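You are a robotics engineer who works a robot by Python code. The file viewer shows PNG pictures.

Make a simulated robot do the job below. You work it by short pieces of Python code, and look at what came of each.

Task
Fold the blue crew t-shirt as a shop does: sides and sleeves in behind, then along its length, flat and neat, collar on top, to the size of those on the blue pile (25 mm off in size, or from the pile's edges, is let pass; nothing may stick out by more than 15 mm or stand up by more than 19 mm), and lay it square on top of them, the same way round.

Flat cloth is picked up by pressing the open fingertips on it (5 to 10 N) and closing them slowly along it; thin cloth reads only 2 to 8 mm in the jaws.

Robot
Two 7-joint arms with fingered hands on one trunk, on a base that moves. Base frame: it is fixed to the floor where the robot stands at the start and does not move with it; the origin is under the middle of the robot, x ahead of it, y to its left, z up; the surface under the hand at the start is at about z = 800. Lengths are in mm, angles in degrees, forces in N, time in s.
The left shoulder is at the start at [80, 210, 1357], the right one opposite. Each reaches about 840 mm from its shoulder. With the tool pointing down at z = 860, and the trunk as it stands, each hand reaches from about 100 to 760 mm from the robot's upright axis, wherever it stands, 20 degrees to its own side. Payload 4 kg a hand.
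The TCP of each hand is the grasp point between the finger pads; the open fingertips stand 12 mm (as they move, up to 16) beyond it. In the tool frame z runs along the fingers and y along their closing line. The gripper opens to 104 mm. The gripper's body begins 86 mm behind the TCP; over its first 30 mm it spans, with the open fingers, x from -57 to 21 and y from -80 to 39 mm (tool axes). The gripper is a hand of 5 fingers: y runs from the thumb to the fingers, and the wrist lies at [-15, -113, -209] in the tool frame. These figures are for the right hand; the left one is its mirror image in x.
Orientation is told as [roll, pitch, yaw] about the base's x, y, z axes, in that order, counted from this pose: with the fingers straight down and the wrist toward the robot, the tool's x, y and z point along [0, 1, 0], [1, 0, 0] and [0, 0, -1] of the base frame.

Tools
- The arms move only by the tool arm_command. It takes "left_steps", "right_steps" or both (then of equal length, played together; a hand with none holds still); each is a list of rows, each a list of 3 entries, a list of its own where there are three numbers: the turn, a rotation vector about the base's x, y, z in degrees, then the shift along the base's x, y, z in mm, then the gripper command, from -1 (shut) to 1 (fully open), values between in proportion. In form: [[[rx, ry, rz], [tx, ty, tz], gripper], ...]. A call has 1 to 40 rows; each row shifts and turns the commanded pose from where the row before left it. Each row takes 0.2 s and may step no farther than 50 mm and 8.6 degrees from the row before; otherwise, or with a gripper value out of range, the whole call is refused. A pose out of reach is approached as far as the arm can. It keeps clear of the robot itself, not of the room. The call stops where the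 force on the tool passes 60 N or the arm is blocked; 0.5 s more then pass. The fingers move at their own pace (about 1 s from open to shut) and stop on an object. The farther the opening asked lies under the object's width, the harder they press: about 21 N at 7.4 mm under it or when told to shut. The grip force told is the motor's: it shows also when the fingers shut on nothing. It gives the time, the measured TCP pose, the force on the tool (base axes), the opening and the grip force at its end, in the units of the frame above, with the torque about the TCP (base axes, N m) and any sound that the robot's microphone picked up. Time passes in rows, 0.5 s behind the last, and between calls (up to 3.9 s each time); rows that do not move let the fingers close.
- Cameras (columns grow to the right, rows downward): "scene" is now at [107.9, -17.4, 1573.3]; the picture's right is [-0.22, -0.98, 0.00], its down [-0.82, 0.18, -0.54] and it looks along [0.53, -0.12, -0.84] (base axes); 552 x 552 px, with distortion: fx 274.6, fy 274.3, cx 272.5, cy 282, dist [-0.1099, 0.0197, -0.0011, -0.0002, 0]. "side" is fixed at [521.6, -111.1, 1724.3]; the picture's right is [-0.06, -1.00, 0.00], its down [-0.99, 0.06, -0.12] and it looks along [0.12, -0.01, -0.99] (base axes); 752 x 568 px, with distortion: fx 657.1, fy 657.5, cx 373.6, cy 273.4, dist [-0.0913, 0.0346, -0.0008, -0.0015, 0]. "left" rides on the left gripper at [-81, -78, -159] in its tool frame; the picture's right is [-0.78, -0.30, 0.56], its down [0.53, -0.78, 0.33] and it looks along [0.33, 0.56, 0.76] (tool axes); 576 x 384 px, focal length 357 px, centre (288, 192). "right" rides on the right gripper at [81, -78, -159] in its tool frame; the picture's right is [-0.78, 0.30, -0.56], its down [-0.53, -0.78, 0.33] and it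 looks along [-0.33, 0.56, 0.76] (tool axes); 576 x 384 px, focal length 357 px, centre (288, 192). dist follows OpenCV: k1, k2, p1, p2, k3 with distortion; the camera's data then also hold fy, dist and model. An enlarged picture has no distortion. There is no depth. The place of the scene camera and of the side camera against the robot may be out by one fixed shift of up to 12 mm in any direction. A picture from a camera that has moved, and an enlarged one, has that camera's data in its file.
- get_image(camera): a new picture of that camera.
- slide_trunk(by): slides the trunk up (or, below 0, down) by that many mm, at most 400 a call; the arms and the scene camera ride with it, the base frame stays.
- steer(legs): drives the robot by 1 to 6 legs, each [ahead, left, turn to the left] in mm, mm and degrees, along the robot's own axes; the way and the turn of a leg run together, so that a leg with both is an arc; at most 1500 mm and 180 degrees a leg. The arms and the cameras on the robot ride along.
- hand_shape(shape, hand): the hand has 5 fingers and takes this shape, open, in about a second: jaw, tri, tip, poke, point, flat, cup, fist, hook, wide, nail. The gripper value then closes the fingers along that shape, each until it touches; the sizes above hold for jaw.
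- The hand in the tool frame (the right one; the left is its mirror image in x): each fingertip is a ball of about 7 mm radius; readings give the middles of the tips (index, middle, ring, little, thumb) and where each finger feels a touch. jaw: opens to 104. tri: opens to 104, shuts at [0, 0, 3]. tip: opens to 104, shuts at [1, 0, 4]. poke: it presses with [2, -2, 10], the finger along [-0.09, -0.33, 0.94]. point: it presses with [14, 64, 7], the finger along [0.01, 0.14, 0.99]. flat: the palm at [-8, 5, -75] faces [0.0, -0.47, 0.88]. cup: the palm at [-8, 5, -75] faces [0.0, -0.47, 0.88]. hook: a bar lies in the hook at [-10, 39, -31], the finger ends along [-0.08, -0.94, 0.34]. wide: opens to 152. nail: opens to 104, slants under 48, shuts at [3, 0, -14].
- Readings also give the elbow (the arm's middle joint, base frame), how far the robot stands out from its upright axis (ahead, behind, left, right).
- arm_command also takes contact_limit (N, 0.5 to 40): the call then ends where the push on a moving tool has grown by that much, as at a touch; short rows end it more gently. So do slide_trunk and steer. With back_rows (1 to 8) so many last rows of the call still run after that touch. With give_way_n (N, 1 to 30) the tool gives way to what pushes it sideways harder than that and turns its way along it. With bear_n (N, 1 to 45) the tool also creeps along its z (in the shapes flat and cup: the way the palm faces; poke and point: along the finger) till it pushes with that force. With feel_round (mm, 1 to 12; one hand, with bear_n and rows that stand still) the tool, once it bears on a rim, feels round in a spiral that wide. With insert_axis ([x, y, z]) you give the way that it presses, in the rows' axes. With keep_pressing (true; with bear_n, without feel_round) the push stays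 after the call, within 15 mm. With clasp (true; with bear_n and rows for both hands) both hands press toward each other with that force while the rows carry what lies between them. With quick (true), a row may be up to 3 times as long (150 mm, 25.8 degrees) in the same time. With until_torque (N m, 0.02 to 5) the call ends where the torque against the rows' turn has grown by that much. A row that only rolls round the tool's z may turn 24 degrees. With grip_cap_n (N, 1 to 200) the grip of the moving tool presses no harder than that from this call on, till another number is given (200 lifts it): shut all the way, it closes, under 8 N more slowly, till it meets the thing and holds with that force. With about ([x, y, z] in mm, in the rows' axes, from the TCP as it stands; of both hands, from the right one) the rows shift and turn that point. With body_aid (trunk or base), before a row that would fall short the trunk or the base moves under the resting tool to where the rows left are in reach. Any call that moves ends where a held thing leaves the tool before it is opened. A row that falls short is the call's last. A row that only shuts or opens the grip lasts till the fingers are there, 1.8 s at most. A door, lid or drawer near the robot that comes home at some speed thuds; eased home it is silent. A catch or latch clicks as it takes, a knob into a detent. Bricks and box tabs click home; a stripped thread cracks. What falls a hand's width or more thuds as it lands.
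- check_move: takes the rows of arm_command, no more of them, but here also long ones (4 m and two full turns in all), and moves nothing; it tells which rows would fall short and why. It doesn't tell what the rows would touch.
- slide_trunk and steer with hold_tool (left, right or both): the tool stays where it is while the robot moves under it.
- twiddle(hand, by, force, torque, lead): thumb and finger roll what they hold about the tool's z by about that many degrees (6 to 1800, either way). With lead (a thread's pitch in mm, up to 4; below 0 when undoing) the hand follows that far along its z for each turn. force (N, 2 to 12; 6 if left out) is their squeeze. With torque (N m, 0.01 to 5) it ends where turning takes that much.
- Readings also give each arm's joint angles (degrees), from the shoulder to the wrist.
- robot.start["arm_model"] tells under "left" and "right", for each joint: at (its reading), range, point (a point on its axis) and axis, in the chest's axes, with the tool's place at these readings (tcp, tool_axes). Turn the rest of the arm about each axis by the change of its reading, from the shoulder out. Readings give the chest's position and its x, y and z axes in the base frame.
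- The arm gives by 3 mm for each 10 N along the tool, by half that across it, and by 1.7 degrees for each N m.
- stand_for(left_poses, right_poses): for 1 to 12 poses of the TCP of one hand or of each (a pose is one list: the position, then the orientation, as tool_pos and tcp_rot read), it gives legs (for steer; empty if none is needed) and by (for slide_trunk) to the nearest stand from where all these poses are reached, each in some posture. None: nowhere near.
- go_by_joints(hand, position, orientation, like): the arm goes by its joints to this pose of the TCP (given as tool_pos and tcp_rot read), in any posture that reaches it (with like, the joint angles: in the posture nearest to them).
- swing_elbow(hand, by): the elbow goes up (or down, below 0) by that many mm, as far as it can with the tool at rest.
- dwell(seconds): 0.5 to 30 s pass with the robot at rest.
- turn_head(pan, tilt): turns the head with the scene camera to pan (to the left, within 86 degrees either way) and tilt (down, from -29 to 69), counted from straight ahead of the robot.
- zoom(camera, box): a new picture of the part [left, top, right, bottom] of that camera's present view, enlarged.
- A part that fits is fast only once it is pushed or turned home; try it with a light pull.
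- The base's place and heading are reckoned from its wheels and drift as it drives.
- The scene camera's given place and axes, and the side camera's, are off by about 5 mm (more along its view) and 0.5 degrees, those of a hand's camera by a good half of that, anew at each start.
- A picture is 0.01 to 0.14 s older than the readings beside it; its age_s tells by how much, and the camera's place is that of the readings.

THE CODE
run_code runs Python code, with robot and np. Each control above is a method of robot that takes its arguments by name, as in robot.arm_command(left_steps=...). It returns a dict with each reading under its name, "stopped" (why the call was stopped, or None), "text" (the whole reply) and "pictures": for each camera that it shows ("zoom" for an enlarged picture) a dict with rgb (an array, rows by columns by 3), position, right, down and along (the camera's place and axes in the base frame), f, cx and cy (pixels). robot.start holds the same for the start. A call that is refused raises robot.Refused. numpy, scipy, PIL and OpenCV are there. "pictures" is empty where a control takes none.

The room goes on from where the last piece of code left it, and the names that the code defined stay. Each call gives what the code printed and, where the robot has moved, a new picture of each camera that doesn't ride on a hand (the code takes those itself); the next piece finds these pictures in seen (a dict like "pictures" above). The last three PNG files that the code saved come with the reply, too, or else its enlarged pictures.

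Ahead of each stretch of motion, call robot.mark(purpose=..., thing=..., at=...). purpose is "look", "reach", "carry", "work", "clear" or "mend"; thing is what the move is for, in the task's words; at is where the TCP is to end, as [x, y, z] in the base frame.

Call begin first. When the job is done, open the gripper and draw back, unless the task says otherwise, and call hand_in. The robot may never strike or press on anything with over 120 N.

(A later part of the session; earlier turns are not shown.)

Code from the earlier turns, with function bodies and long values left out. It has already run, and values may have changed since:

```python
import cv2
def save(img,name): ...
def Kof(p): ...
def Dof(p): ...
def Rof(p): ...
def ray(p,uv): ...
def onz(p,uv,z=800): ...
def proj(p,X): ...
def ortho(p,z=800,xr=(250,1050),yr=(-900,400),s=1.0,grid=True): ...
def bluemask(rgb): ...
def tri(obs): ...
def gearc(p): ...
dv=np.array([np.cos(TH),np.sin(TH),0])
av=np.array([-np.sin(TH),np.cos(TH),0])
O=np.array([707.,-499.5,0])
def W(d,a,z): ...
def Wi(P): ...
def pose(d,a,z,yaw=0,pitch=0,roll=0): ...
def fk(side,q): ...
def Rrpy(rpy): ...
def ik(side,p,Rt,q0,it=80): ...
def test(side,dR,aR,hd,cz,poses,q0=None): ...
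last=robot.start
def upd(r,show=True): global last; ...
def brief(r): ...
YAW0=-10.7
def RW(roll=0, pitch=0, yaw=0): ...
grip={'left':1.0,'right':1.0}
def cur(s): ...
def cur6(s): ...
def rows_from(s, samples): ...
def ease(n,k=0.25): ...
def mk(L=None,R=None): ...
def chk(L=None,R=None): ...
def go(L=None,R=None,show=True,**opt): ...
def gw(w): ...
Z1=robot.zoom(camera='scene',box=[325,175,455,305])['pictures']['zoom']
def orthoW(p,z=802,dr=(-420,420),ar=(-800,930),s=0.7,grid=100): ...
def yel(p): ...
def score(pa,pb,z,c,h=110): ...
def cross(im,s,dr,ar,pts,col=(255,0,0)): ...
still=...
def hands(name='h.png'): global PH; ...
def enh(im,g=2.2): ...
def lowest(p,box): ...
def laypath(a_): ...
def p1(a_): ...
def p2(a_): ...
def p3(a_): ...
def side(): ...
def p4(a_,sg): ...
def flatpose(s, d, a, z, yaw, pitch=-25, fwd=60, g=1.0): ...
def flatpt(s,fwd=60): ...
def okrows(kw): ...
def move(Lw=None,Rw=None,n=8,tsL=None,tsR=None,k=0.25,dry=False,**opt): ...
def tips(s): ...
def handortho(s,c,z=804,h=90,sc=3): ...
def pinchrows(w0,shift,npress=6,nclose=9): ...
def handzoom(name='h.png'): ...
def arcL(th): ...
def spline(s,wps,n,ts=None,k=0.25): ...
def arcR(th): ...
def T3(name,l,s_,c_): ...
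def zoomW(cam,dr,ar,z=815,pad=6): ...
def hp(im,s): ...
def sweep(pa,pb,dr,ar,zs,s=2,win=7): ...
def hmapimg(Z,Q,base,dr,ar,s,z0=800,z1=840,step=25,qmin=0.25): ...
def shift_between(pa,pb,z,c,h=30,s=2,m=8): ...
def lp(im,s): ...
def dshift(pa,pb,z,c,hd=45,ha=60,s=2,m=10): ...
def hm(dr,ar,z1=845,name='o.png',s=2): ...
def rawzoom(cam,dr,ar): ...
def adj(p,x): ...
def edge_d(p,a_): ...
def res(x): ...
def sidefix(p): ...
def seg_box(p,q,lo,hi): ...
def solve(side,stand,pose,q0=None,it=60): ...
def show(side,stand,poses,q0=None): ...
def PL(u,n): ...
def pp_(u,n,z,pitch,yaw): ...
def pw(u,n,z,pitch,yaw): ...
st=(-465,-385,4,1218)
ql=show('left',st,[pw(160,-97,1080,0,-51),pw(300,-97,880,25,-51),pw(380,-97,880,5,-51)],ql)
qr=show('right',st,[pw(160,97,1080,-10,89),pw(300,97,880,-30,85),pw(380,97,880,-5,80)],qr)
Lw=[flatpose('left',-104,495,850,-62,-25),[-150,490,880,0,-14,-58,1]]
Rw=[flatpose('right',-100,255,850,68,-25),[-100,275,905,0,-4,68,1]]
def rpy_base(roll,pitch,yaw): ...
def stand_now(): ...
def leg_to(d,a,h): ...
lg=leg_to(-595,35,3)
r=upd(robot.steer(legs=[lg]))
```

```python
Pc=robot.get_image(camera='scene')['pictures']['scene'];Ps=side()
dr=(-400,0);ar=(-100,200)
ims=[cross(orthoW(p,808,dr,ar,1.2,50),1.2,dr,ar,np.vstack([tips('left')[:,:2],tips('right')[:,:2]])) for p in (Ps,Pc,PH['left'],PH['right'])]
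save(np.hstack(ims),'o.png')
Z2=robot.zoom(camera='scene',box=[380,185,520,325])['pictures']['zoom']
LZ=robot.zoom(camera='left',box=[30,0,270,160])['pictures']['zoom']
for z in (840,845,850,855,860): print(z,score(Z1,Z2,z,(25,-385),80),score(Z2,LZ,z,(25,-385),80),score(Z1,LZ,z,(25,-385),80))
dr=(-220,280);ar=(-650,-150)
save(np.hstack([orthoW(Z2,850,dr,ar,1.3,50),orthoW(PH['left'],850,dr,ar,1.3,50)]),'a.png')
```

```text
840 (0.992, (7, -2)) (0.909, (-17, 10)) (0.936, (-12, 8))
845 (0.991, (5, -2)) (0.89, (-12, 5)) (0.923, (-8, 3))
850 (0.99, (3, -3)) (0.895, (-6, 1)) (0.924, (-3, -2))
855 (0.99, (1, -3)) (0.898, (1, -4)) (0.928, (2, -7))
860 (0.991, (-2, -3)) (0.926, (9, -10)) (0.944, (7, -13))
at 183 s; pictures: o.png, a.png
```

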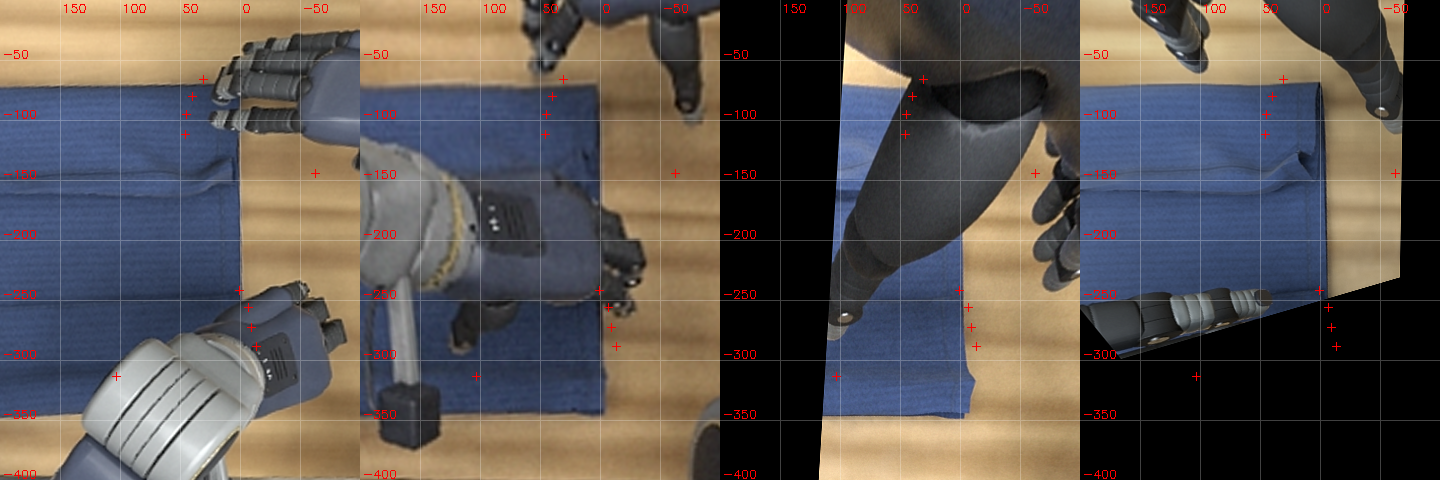

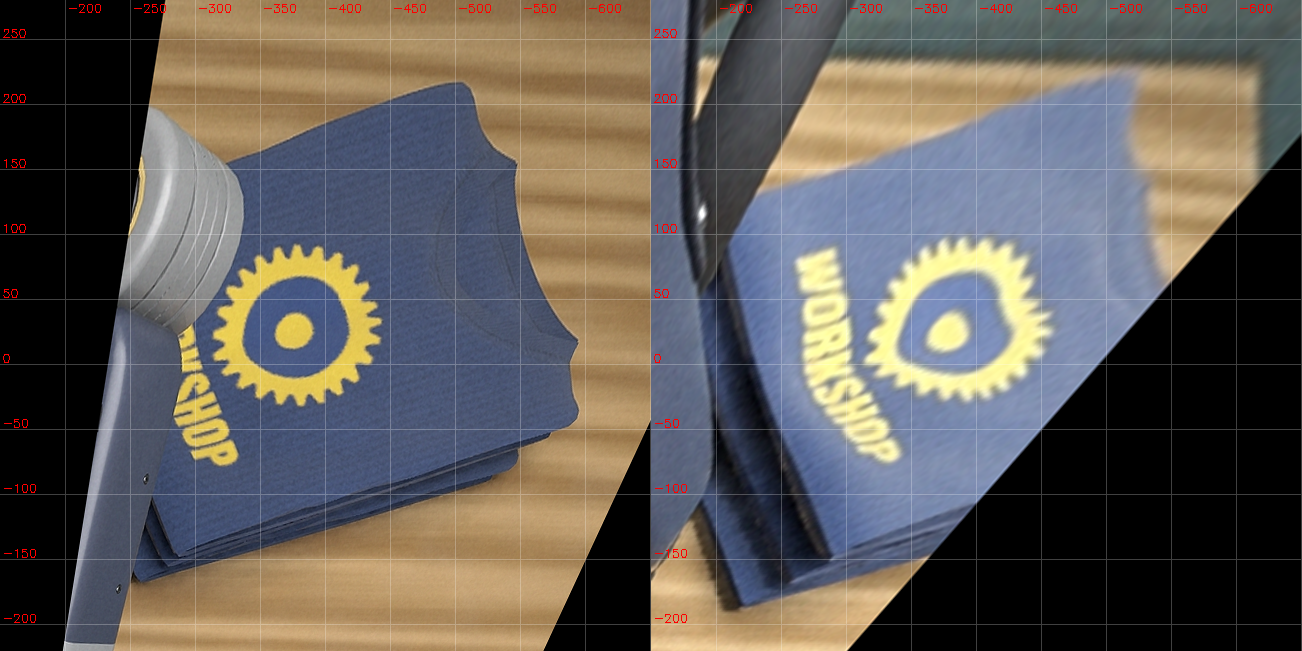

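```python
PC=np.array([-16.,-243.]); PA=np.radians(18.0)
robot.mark(purpose='reach',thing='blue crew t-shirt, hem corners',at=W(-110,38,815).tolist())
g=gw(50)
r=move([[-293,40,860,0,0,-80,g],[-292,38,825,0,0,-80,g]],[[-113,30,862,0,0,76,g],[-110,38,825,0,0,78,g]],8)
print(tips('left'));print(tips('right'))
hands()
save(np.hstack([handortho('left',(-290,30),810),handortho('right',(-112,30),810)]),'o.png')
```

```text
t 186.9 stopped None base [129.4, -355.9, -7.6] chest [129.2, -356.1, 1218.2]
  left dAz [-292.    38.7  825.1] rot [-0.2, 0.1, -90.9] F [-3.4, 0.5, 3.3] w 50.2 g 0.0 q [-26.  -2.   1. 111.  31. -88. -53.] elb [-553.  258.  918.]
  right dAz [-109.6   38.3  825.6] rot [-0.1, 0.0, 67.1] F [-2.1, -1.3, 0.7] w 50.4 g 0.1 q [-28.  27.  25.  79.  24. -90. -67.] elb [-405. -102.  942.]
[[-293.     6.   821.3]
 [-275.3    8.3  821.6]
 [-258.5   11.3  825.6]
 [-243.    11.9  836.3]
 [-297.9   71.1  822.5]]
[[-109.4   71.   821.8]
 [ -91.8   67.6  821.9]
 [ -75.6   64.3  825.1]
 [ -60.    63.3  837.9]
 [-116.2    5.8  823.3]]
at 187 s; pictures: scene, side, h.png, o.png
```

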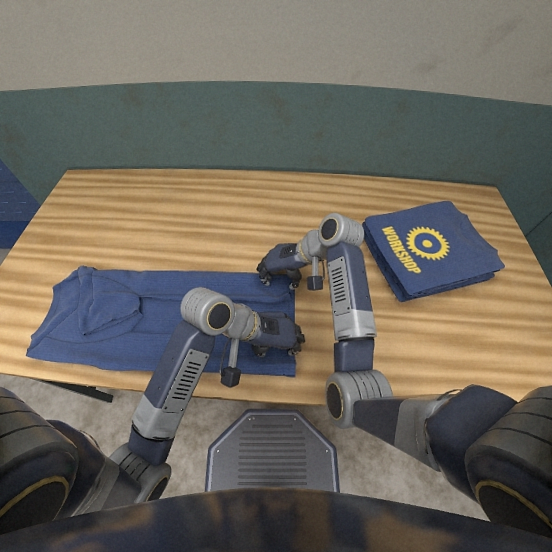

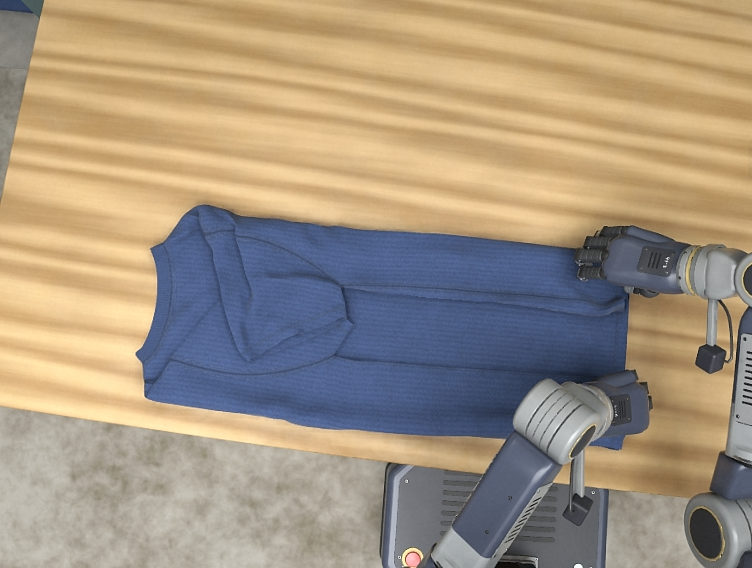

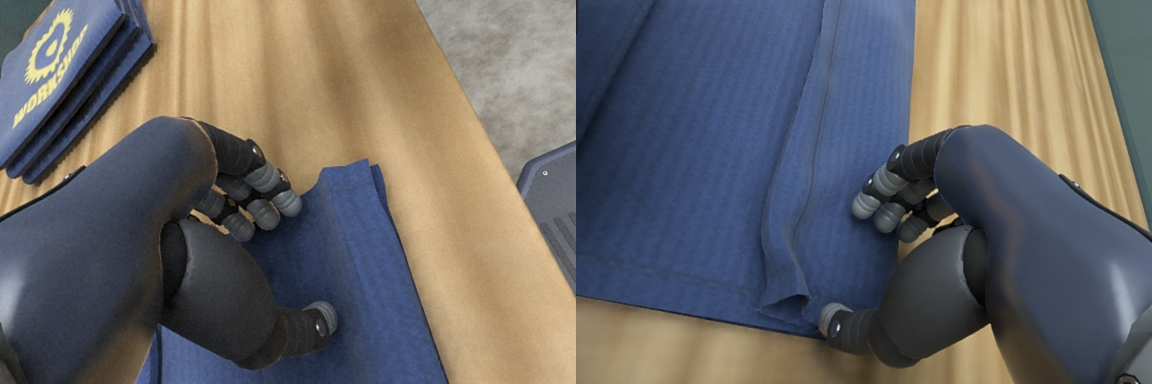

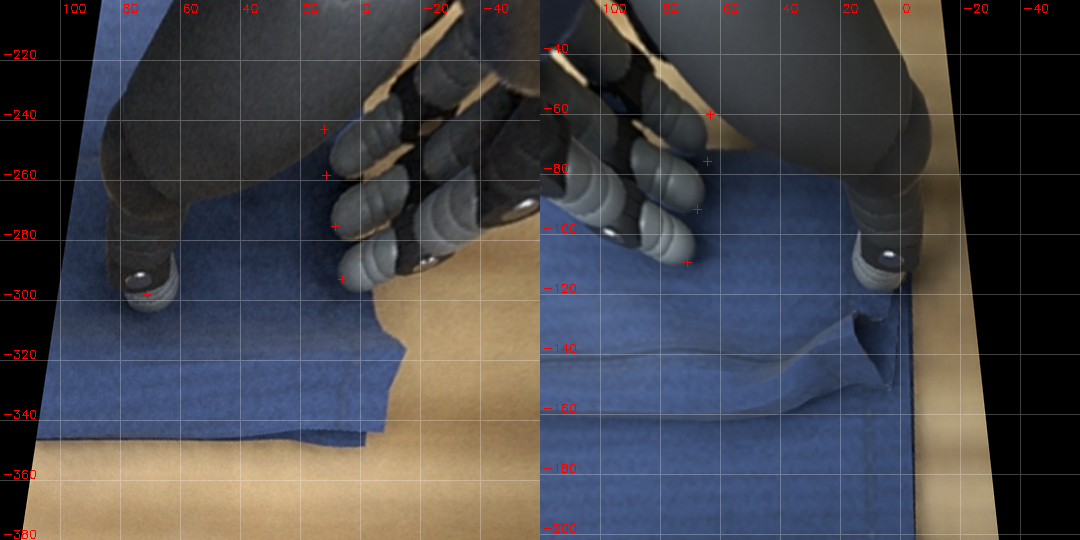

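```python
robot.mark(purpose='work',thing='blue crew t-shirt, pinch the hem corners',at=W(-110,50,815).tolist())
rl=pinchrows(50,10*av,7,10); rr=pinchrows(50,10*av,7,10)
rl[0]=[[0,0,0],(2*av+np.array([0,0,-3])).tolist(),gw(50)]; rr[0]=[[0,0,0],(4*av+np.array([0,0,-3])).tolist(),gw(50)]
r=upd(robot.arm_command(left_steps=rl,right_steps=rr,bear_n=9))
grip['left']=grip['right']=-1.0
print(tips('left'));print(tips('right'))
_=handzoom()
a=robot.zoom(camera='scene',box=[200,240,350,390])['pictures']['zoom']; save(enh(a['rgb'],1.4),'a.png')
```

```text
t 191.2 stopped None base [129.4, -355.9, -7.6] chest [128.1, -356.3, 1218.3]
  left dAz [-292.3   49.3  814.7] rot [0.0, -0.3, -90.9] F [-4.0, -0.5, 11.0] w 9.4 g 21.0 q [-25.  -4.   2. 110.  32. -86. -57.] elb [-562.  261.  919.]
  right dAz [-108.8   52.4  815.6] rot [-0.3, -0.4, 67.0] F [-0.7, -3.4, 11.1] w 8.2 g 20.8 q [-29.  27.  24.  77.  24. -87. -67.] elb [-407. -101.  942.]
[[-295.9   36.7  810.9]
 [-279.5   39.7  811.7]
 [-263.    45.8  814. ]
 [-248.3   46.1  827.2]
 [-293.9   51.4  815.4]]
[[-113.2   64.5  811.7]
 [ -95.9   61.   812. ]
 [ -79.7   55.2  814.8]
 [ -65.2   52.   829.4]
 [-112.    47.   813.9]]
at 192 s; pictures: scene, side, h.png, a.png
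```

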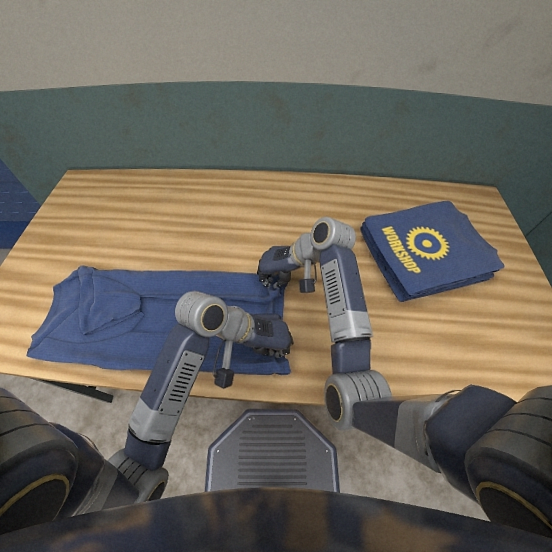

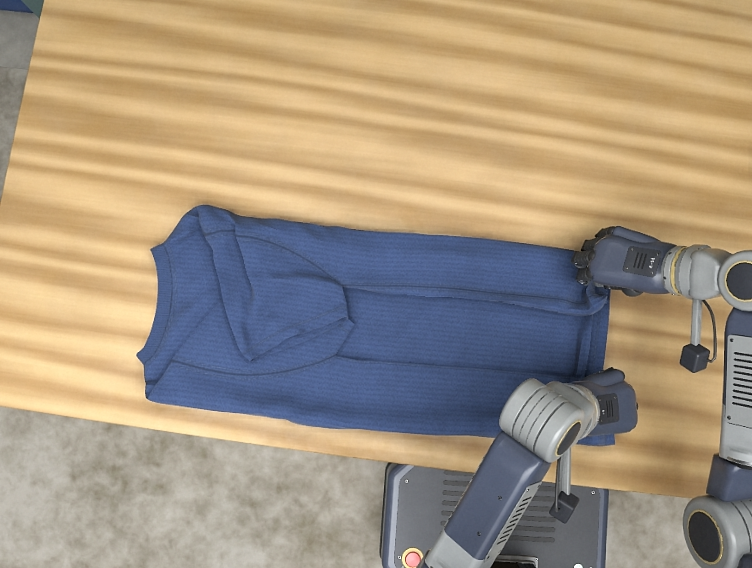

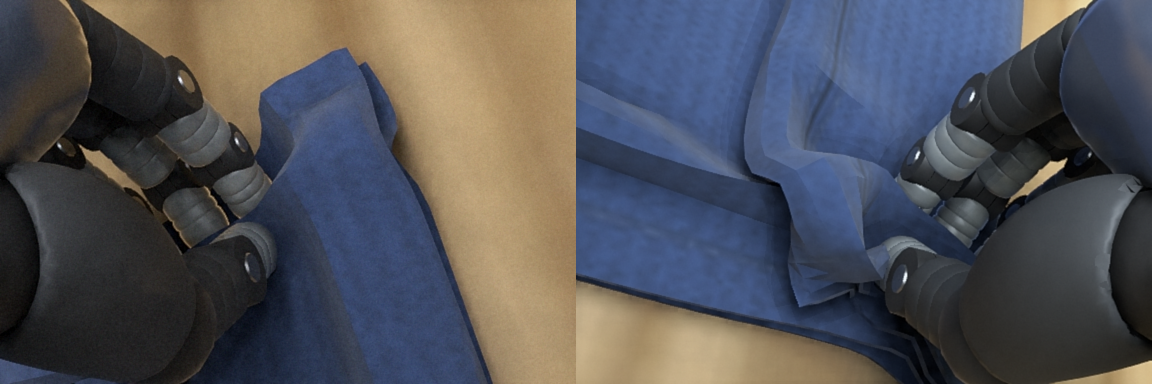

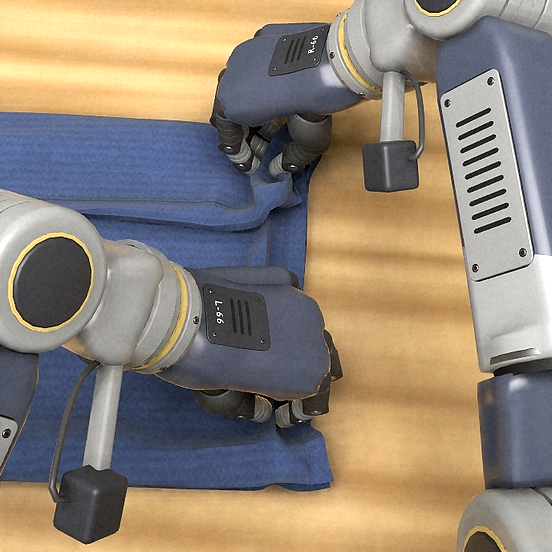

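```python
def pair(c,ang,z,nl=-84,nr=99,yl=-80,yr=78,pl=0,pr=0,g=-1,ur=0):
    t=np.radians(ang); nv=np.array([np.cos(t),np.sin(t)]); uv=np.array([np.sin(t),-np.cos(t)]); c=np.array(c,float)
    return list(c+nl*nv)+[z,0,pl,yl+ang,g], list(c+nr*nv+ur*uv)+[z,0,pr,yr+ang,g]
robot.mark(purpose='carry',thing='blue crew t-shirt, hem half onto the blue pile',at=W(*PL(241,99),866).tolist())
w=[pair((-204,48),1,850,ur=-3),pair((-165,30),6,905,ur=-3,yr=76),pair((-110,5),12,945,ur=-3,yr=74)]
r=move([x[0] for x in w],[x[1] for x in w],14)
hands()
a=robot.zoom(camera='scene',box=[130,170,370,390])['pictures']['zoom']; save(enh(a['rgb'],1.4),'a.png')
```

```text
t 195.0 stopped None base [129.4, -355.9, -7.6] chest [129.7, -356.3, 1218.2]
  left dAz [-191.6  -10.8  940.8] rot [0.1, 0.1, -78.6] F [-3.0, 1.0, 1.8] w 4.8 g 21.2 q [ -28.   28.   -1.  102.   24. -100.  -31.] elb [-418.  195.  942.]
  right dAz [-14.1  28.3 940.6] rot [0.2, 0.2, 75.3] F [-1.5, -0.6, 0.5] w 5.7 g 20.9 q [ -16.   55.   19.   57.   21. -102.  -73.] elb [-284.  -90. 1031.]
at 196 s; pictures: scene, side, h.png, a.png
```

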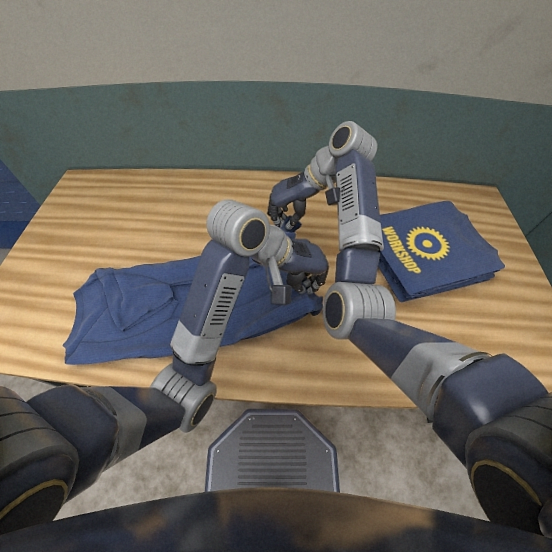

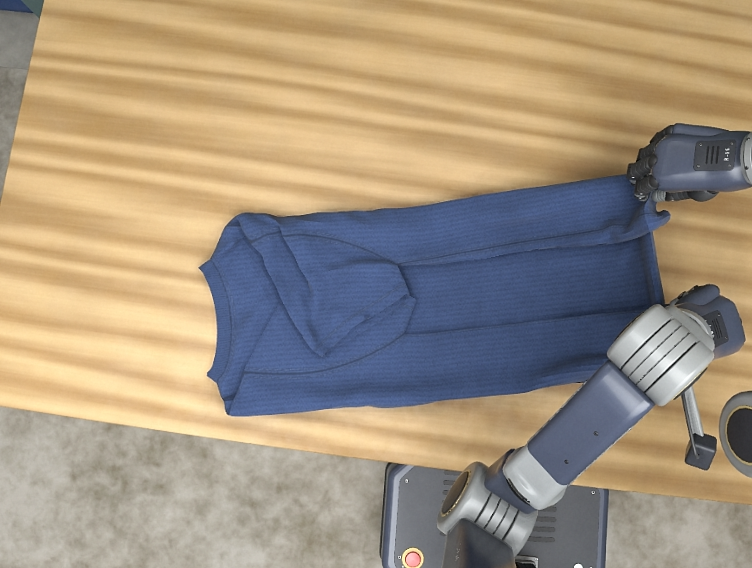

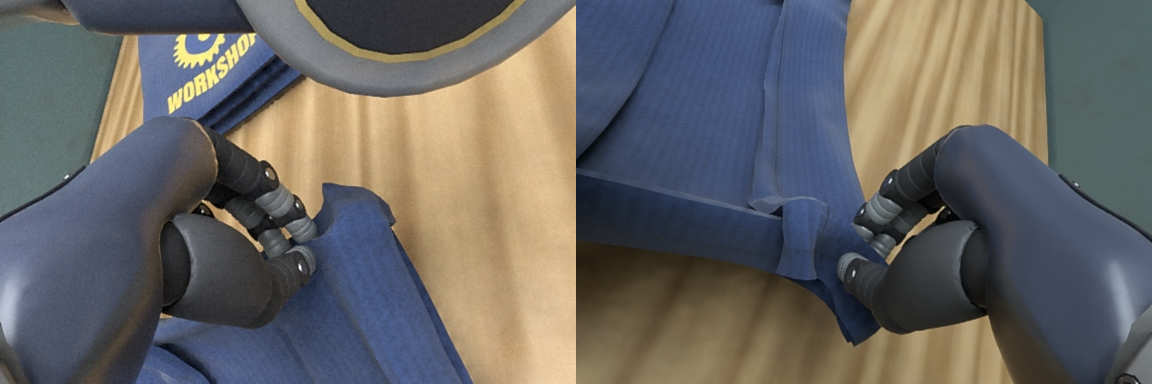

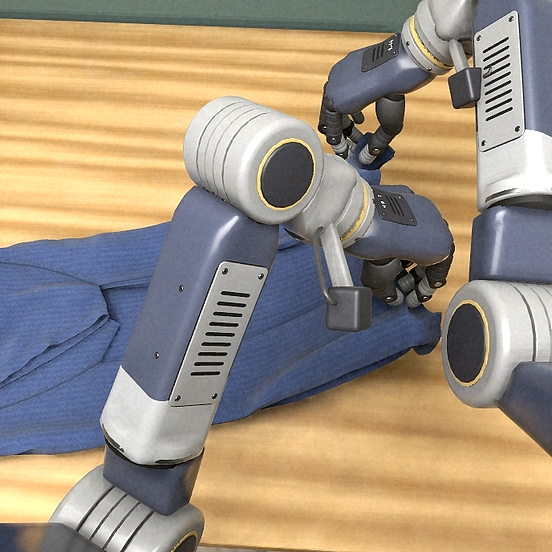

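```python
b=robot.zoom(camera='side',box=[500,140,752,400])['pictures']['zoom']
save(enh(b['rgb'],1.6),'b.png')
a=robot.zoom(camera='left',box=[130,140,500,384])['pictures']['zoom']
a2=robot.zoom(camera='right',box=[0,130,380,384])['pictures']['zoom']
save(enh(np.hstack([a['rgb'],a2['rgb']]),1.6),'h.png')
Ps=side(); save(orthoW(Ps,808,(-420,100),(-150,650),1.3,50),'o.png')
```

```text
at 196 s; pictures: b.png, h.png, o.png
```

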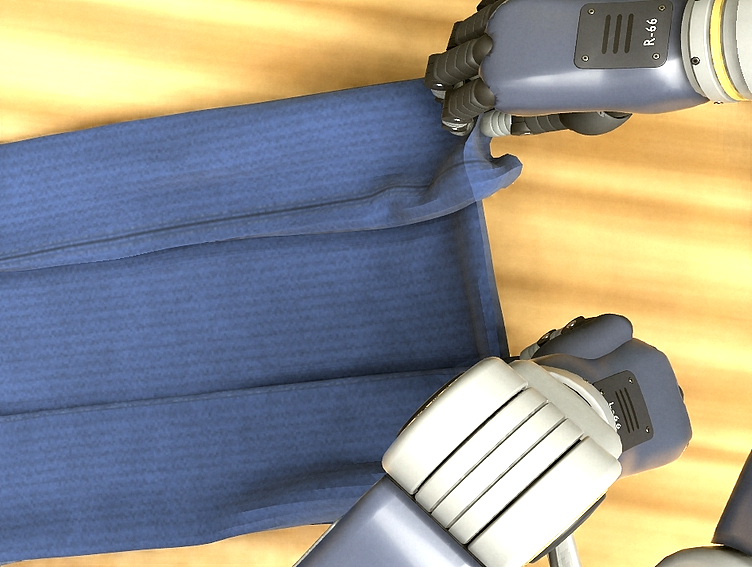

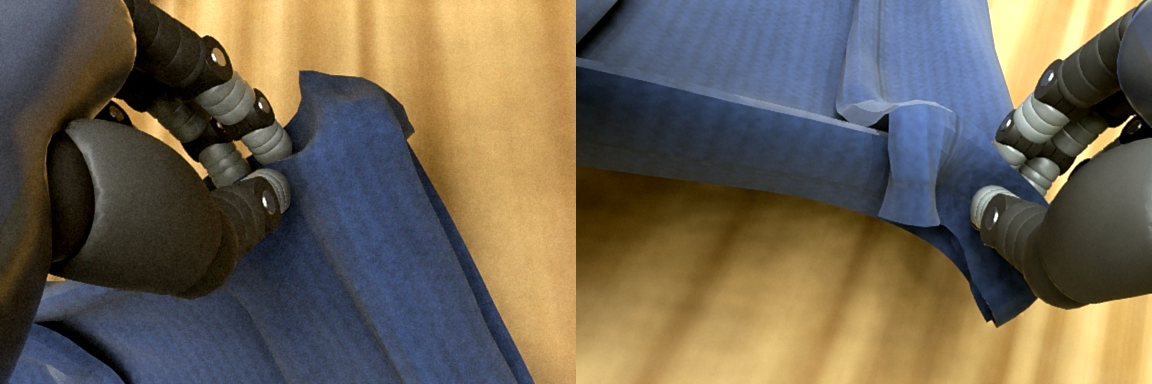

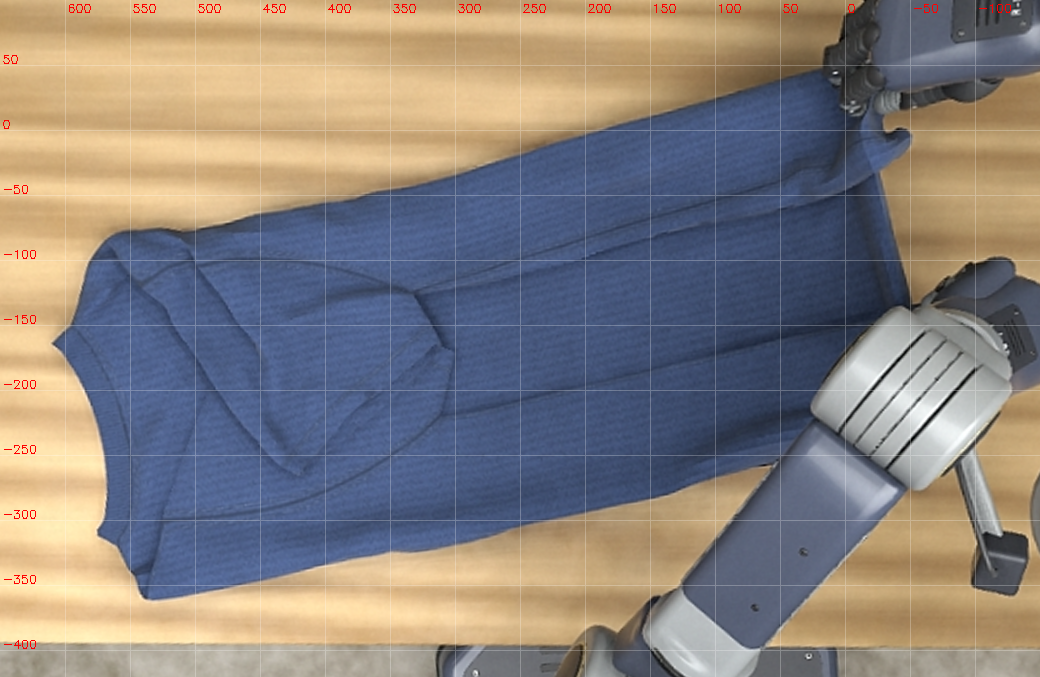

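```python
robot.mark(purpose='carry',thing='blue crew t-shirt, hem half onto the blue pile',at=W(*PL(241,99),866).tolist())
lg=leg_to(-472,-362,3.1); print(lg)
r=upd(robot.steer(legs=[lg])); print(stand_now())
hands()
def toPL(P):
    P=np.array(P,float).reshape(-1,P.shape[-1] if hasattr(P,'shape') else len(P)); q=P[:,:2]-PC
    return np.c_[q@np.array([np.sin(PA),-np.cos(PA)]),q@np.array([np.cos(PA),np.sin(PA)]),P[:,2:3]]
def orthoP(p,z,ur,nr,s=1.5,grid=50,box=True):
    us=np.arange(ur[0],ur[1],1/s); ns=np.arange(nr[1],nr[0],-1/s)
    N,U=np.meshgrid(ns,us,indexing='ij')
    DA=PC+U.reshape(-1,1)*np.array([np.sin(PA),-np.cos(PA)])+N.reshape(-1,1)*np.array([np.cos(PA),np.sin(PA)])
    X=O+DA[:,:1]*dv+DA[:,1:]*av+np.array([0,0,z])
    uv=proj(p,X).astype(np.float32); c=(X-np.array(p['position']))@Rof(p).T
    uv[(c[:,2]<1)|((c[:,0]**2+c[:,1]**2)>4*c[:,2]**2)]=-10
    im=cv2.remap(np.ascontiguousarray(p['rgb']),uv[:,0].reshape(N.shape),uv[:,1].reshape(N.shape),cv2.INTER_CUBIC)
    if grid:
        ov=im.copy(); gu=range(int(np.ceil(ur[0]/grid))*grid,int(ur[1]),grid); gn=range(int(np.ceil(nr[0]/grid))*grid,int(nr[1]),grid)
        for x in gu: c_=int(round((x-ur[0])*s)); cv2.line(ov,(c_,0),(c_,im.shape[0]),(255,255,255),1)
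        for y in gn: r_=int(round((nr[1]-y)*s)); cv2.line(ov,(0,r_),(im.shape[1],r_),(255,255,255),1)
        im=cv2.addWeighted(ov,0.22,im,0.78,0)
        for x in gu: cv2.putText(im,str(x),(int((x-ur[0])*s)+2,12),0,0.4,(255,0,0),1)
        for y in gn: cv2.putText(im,str(y),(2,int((nr[1]-y)*s)-2),0,0.4,(255,0,0),1)
        if box: cv2.rectangle(im,(int((0-ur[0])*s),int((nr[1]-139)*s)),(int((342-ur[0])*s),int((nr[1]+139)*s)),(0,255,0),1)
    return im
Pc=robot.get_image(camera='scene')['pictures']['scene'];Ps=side()
save(np.vstack([orthoP(Pc,853,(-500,400),(-220,220),1.2),orthoP(Ps,810,(-500,400),(-220,220),1.2)]),'o.png')
```

```text
[100.63227499575272, -401.8923354968822, 4.440892098500626e-16]
t 198.4 stopped None base [171.1, -767.9, -8.0] chest [174.1, -770.8, 1218.2]
  left dAz [ -71.4 -411.   940.4] rot [0.1, 0.1, -78.8] F [-3.1, 0.9, 2.0] w 4.8 g 20.9 q [ -28.   27.   -1.  102.   24. -100.  -31.] elb [-296. -203.  942.]
  right dAz [ 106.3 -372.3  940.1] rot [0.2, 0.2, 75.1] F [-1.7, -0.3, 1.6] w 5.7 g 20.5 q [ -16.   55.   19.   57.   21. -102.  -73.] elb [-164. -489. 1031.]
[-476.7 -363.2    2.7]
at 199 s; pictures: scene, side, h.png, o.png
```

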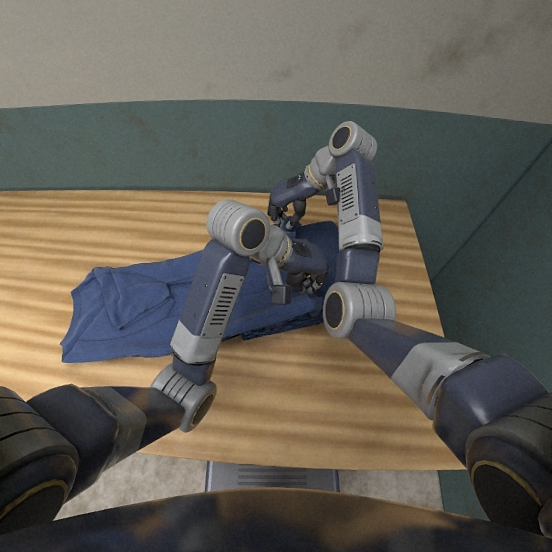

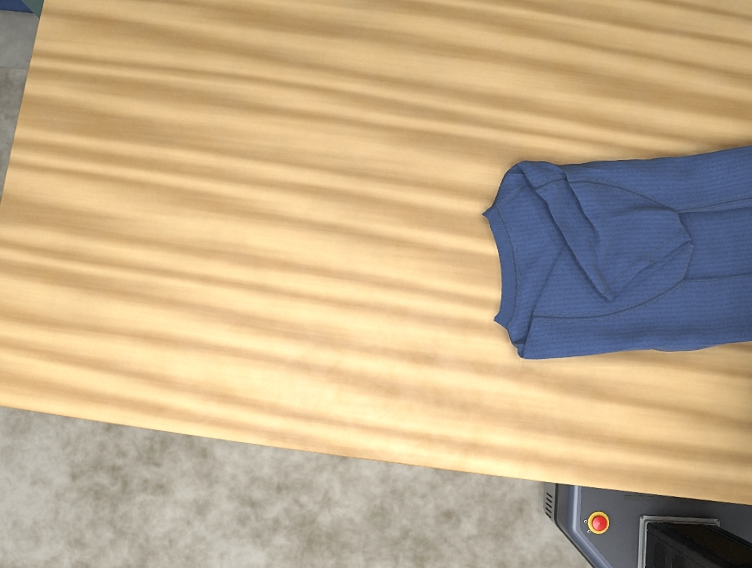

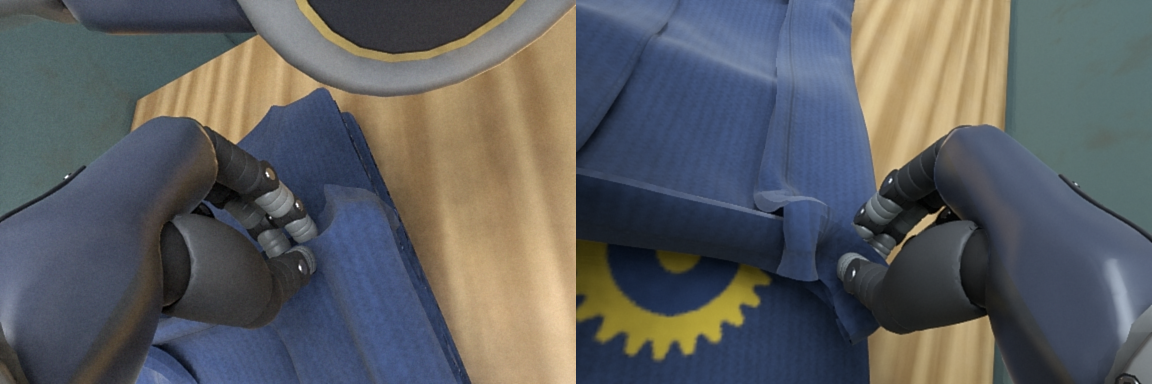

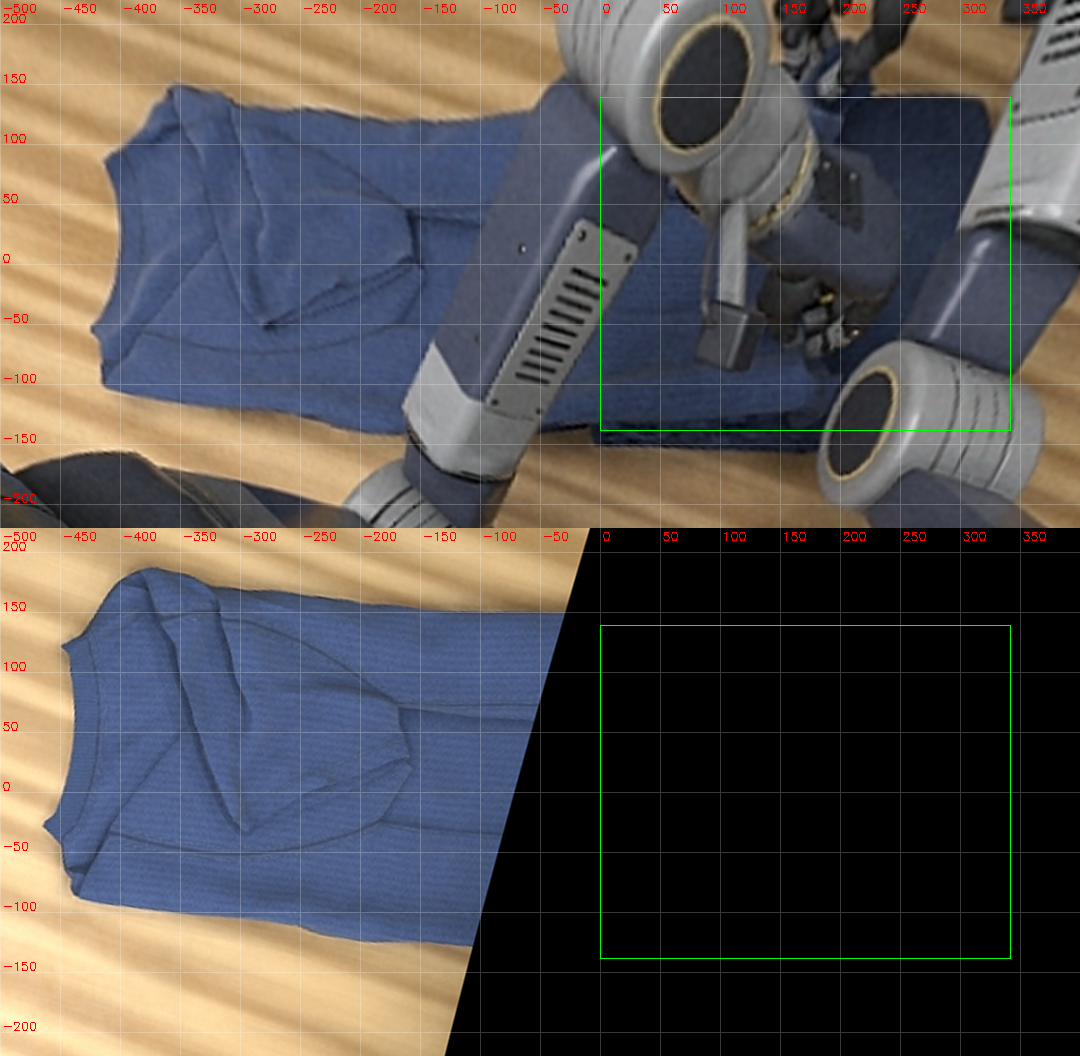

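```python
print(toPL(Wi(onz(PH['left'],[(322,88),(272,107)],853))))
def pl(u,n,z,pitch,yaw,g=-1): return list(PL(u,n))+[z,0,pitch,yaw,g]
Lw=[pl(190,-101,932,0,-62),pl(222,-92,918,0,-60),pl(234,-87,903,0,-61)]
Rw=[pl(178,82,932,0,89),pl(208,91,918,0,91),pl(227,96,903,0,91)]
r=move(Lw,Rw,12,tsL=[0,1,2,2.7],tsR=[0,1,2,2.7])
hands()
Pc=robot.get_image(camera='scene')['pictures']['scene'];Ps=side()
save(np.vstack([orthoP(Pc,853,(-500,400),(-220,220),1.2),orthoP(Ps,810,(-500,400),(-220,220),1.2)]),'o.png')
```

```text
[[ 324.6 -137.9  853. ]
 [ 344.6  -81.7  853. ]]
t 201.5 stopped None base [171.1, -768.0, -8.0] chest [174.1, -770.5, 1218.2]
  left dAz [ -26.1 -492.2  903.2] rot [0.0, 0.0, -71.7] F [-2.5, 1.4, 2.6] w 4.6 g 20.7 q [-35.  34.  -4.  83.  17. -83. -22.] elb [-277. -232.  957.]
  right dAz [ 145.5 -428.9  902.5] rot [0.0, 0.2, 80.4] F [-2.9, -0.7, 1.6] w 5.7 g 21.5 q [ -6.  62.  17.  36.  22. -97. -88.] elb [-135. -527. 1058.]
at 201 s; pictures: scene, side, h.png, o.png
```

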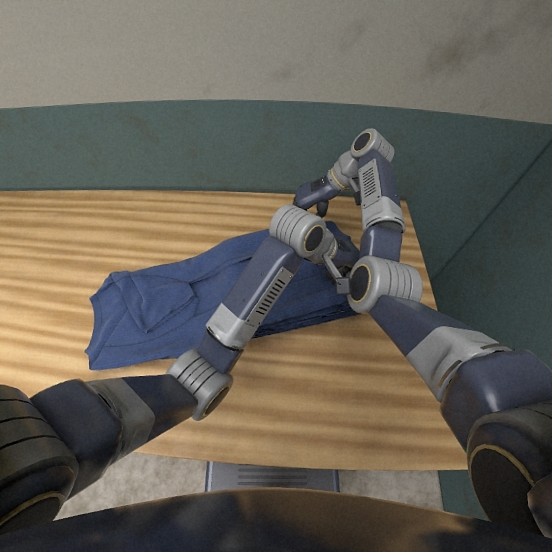

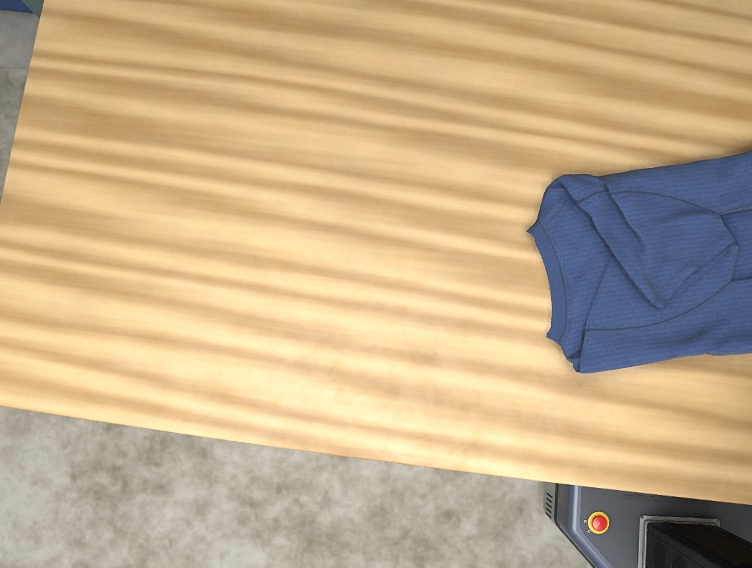

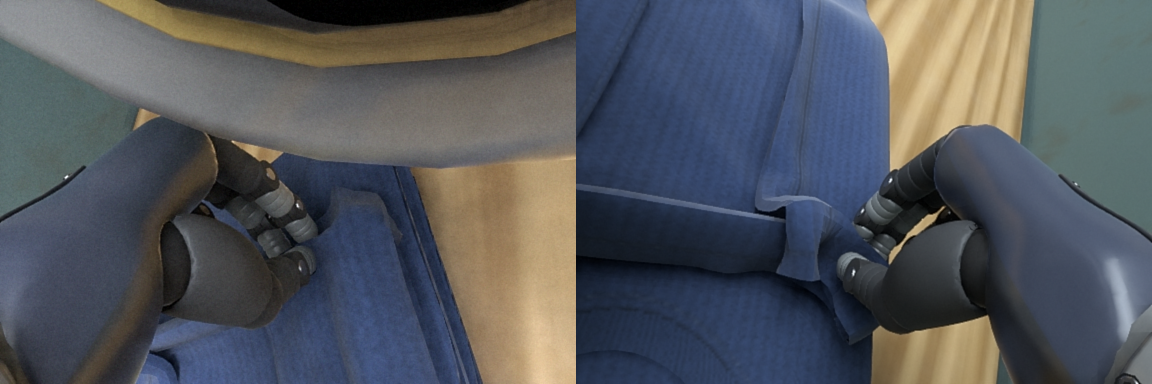

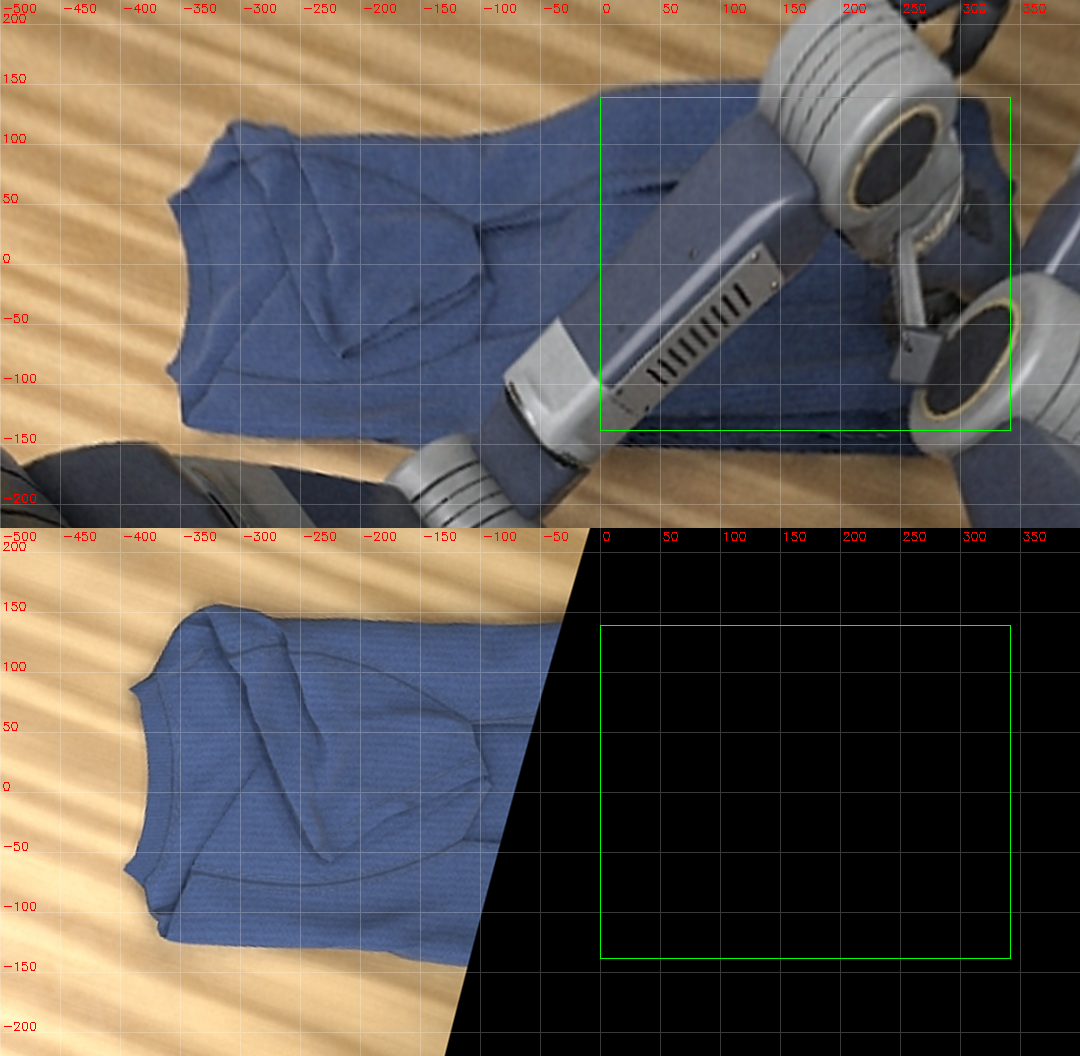

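```python
Lw=[pl(256,-86,900,0,-61),pl(262,-85,890,0,-61),pl(262,-85,879,0,-61)]
Rw=[pl(251,97,900,0,90),pl(258,98,890,0,90),pl(258,98,879,0,90)]
r=move(Lw,Rw,8,tsL=[0,1.5,2.3,3],tsR=[0,1.5,2.3,3])
if r:
    hands('b.png')
    r=upd(robot.arm_command(left_steps=still(-1,5),right_steps=still(-1,5),bear_n=5))
    print(toPL(tips('left')));print(toPL(tips('right')))
_=handzoom()
Ps=side(); save(orthoP(Ps,806,(-450,0),(-220,220),1.2),'o.png')
```

```text
t 203.6 stopped None base [171.1, -768.0, -8.0] chest [173.7, -770.6, 1218.3]
  left dAz [ -16.7 -518.7  880.4] rot [0.1, -0.1, -71.7] F [-2.9, 1.0, 6.1] w 4.6 g 21.0 q [-37.  36.  -4.  75.  16. -76. -21.] elb [-272. -240.  962.]
  right dAz [ 156.6 -458.1  880.4] rot [0.2, -0.2, 79.3] F [-1.0, -1.5, 1.8] w 5.7 g 21.4 q [ -2.  63.  17.  29.  22. -93. -92.] elb [-128. -546. 1064.]
t 204.8 stopped None base [171.1, -768.0, -8.0] chest [173.7, -770.6, 1218.2]
  left dAz [ -16.3 -518.8  881.2] rot [0.1, -0.1, -71.7] F [-2.3, -0.1, 3.7] w 4.2 g 20.8 q [-37.  36.  -4.  75.  16. -76. -21.] elb [-271. -240.  963.]
  right dAz [ 156.6 -458.5  877.7] rot [0.2, -0.2, 79.3] F [-0.7, -1.2, 3.0] w 5.7 g 20.7 q [ -2.  63.  17.  29.  22. -93. -93.] elb [-128. -546. 1064.]
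[[275.1 -89.7 876.5]
 [270.  -72.9 876.6]
 [261.3 -56.7 881.5]
 [260.3 -43.1 893.2]
 [259.4 -87.9 879.8]]
[[246.6  98.1 873.7]
 [253.3 110.3 873.5]
 [261.1 124.6 876.5]
 [266.  140.4 889.3]
 [263.   93.5 876.3]]
at 205 s; pictures: scene, side, b.png, h.png, o.png
```

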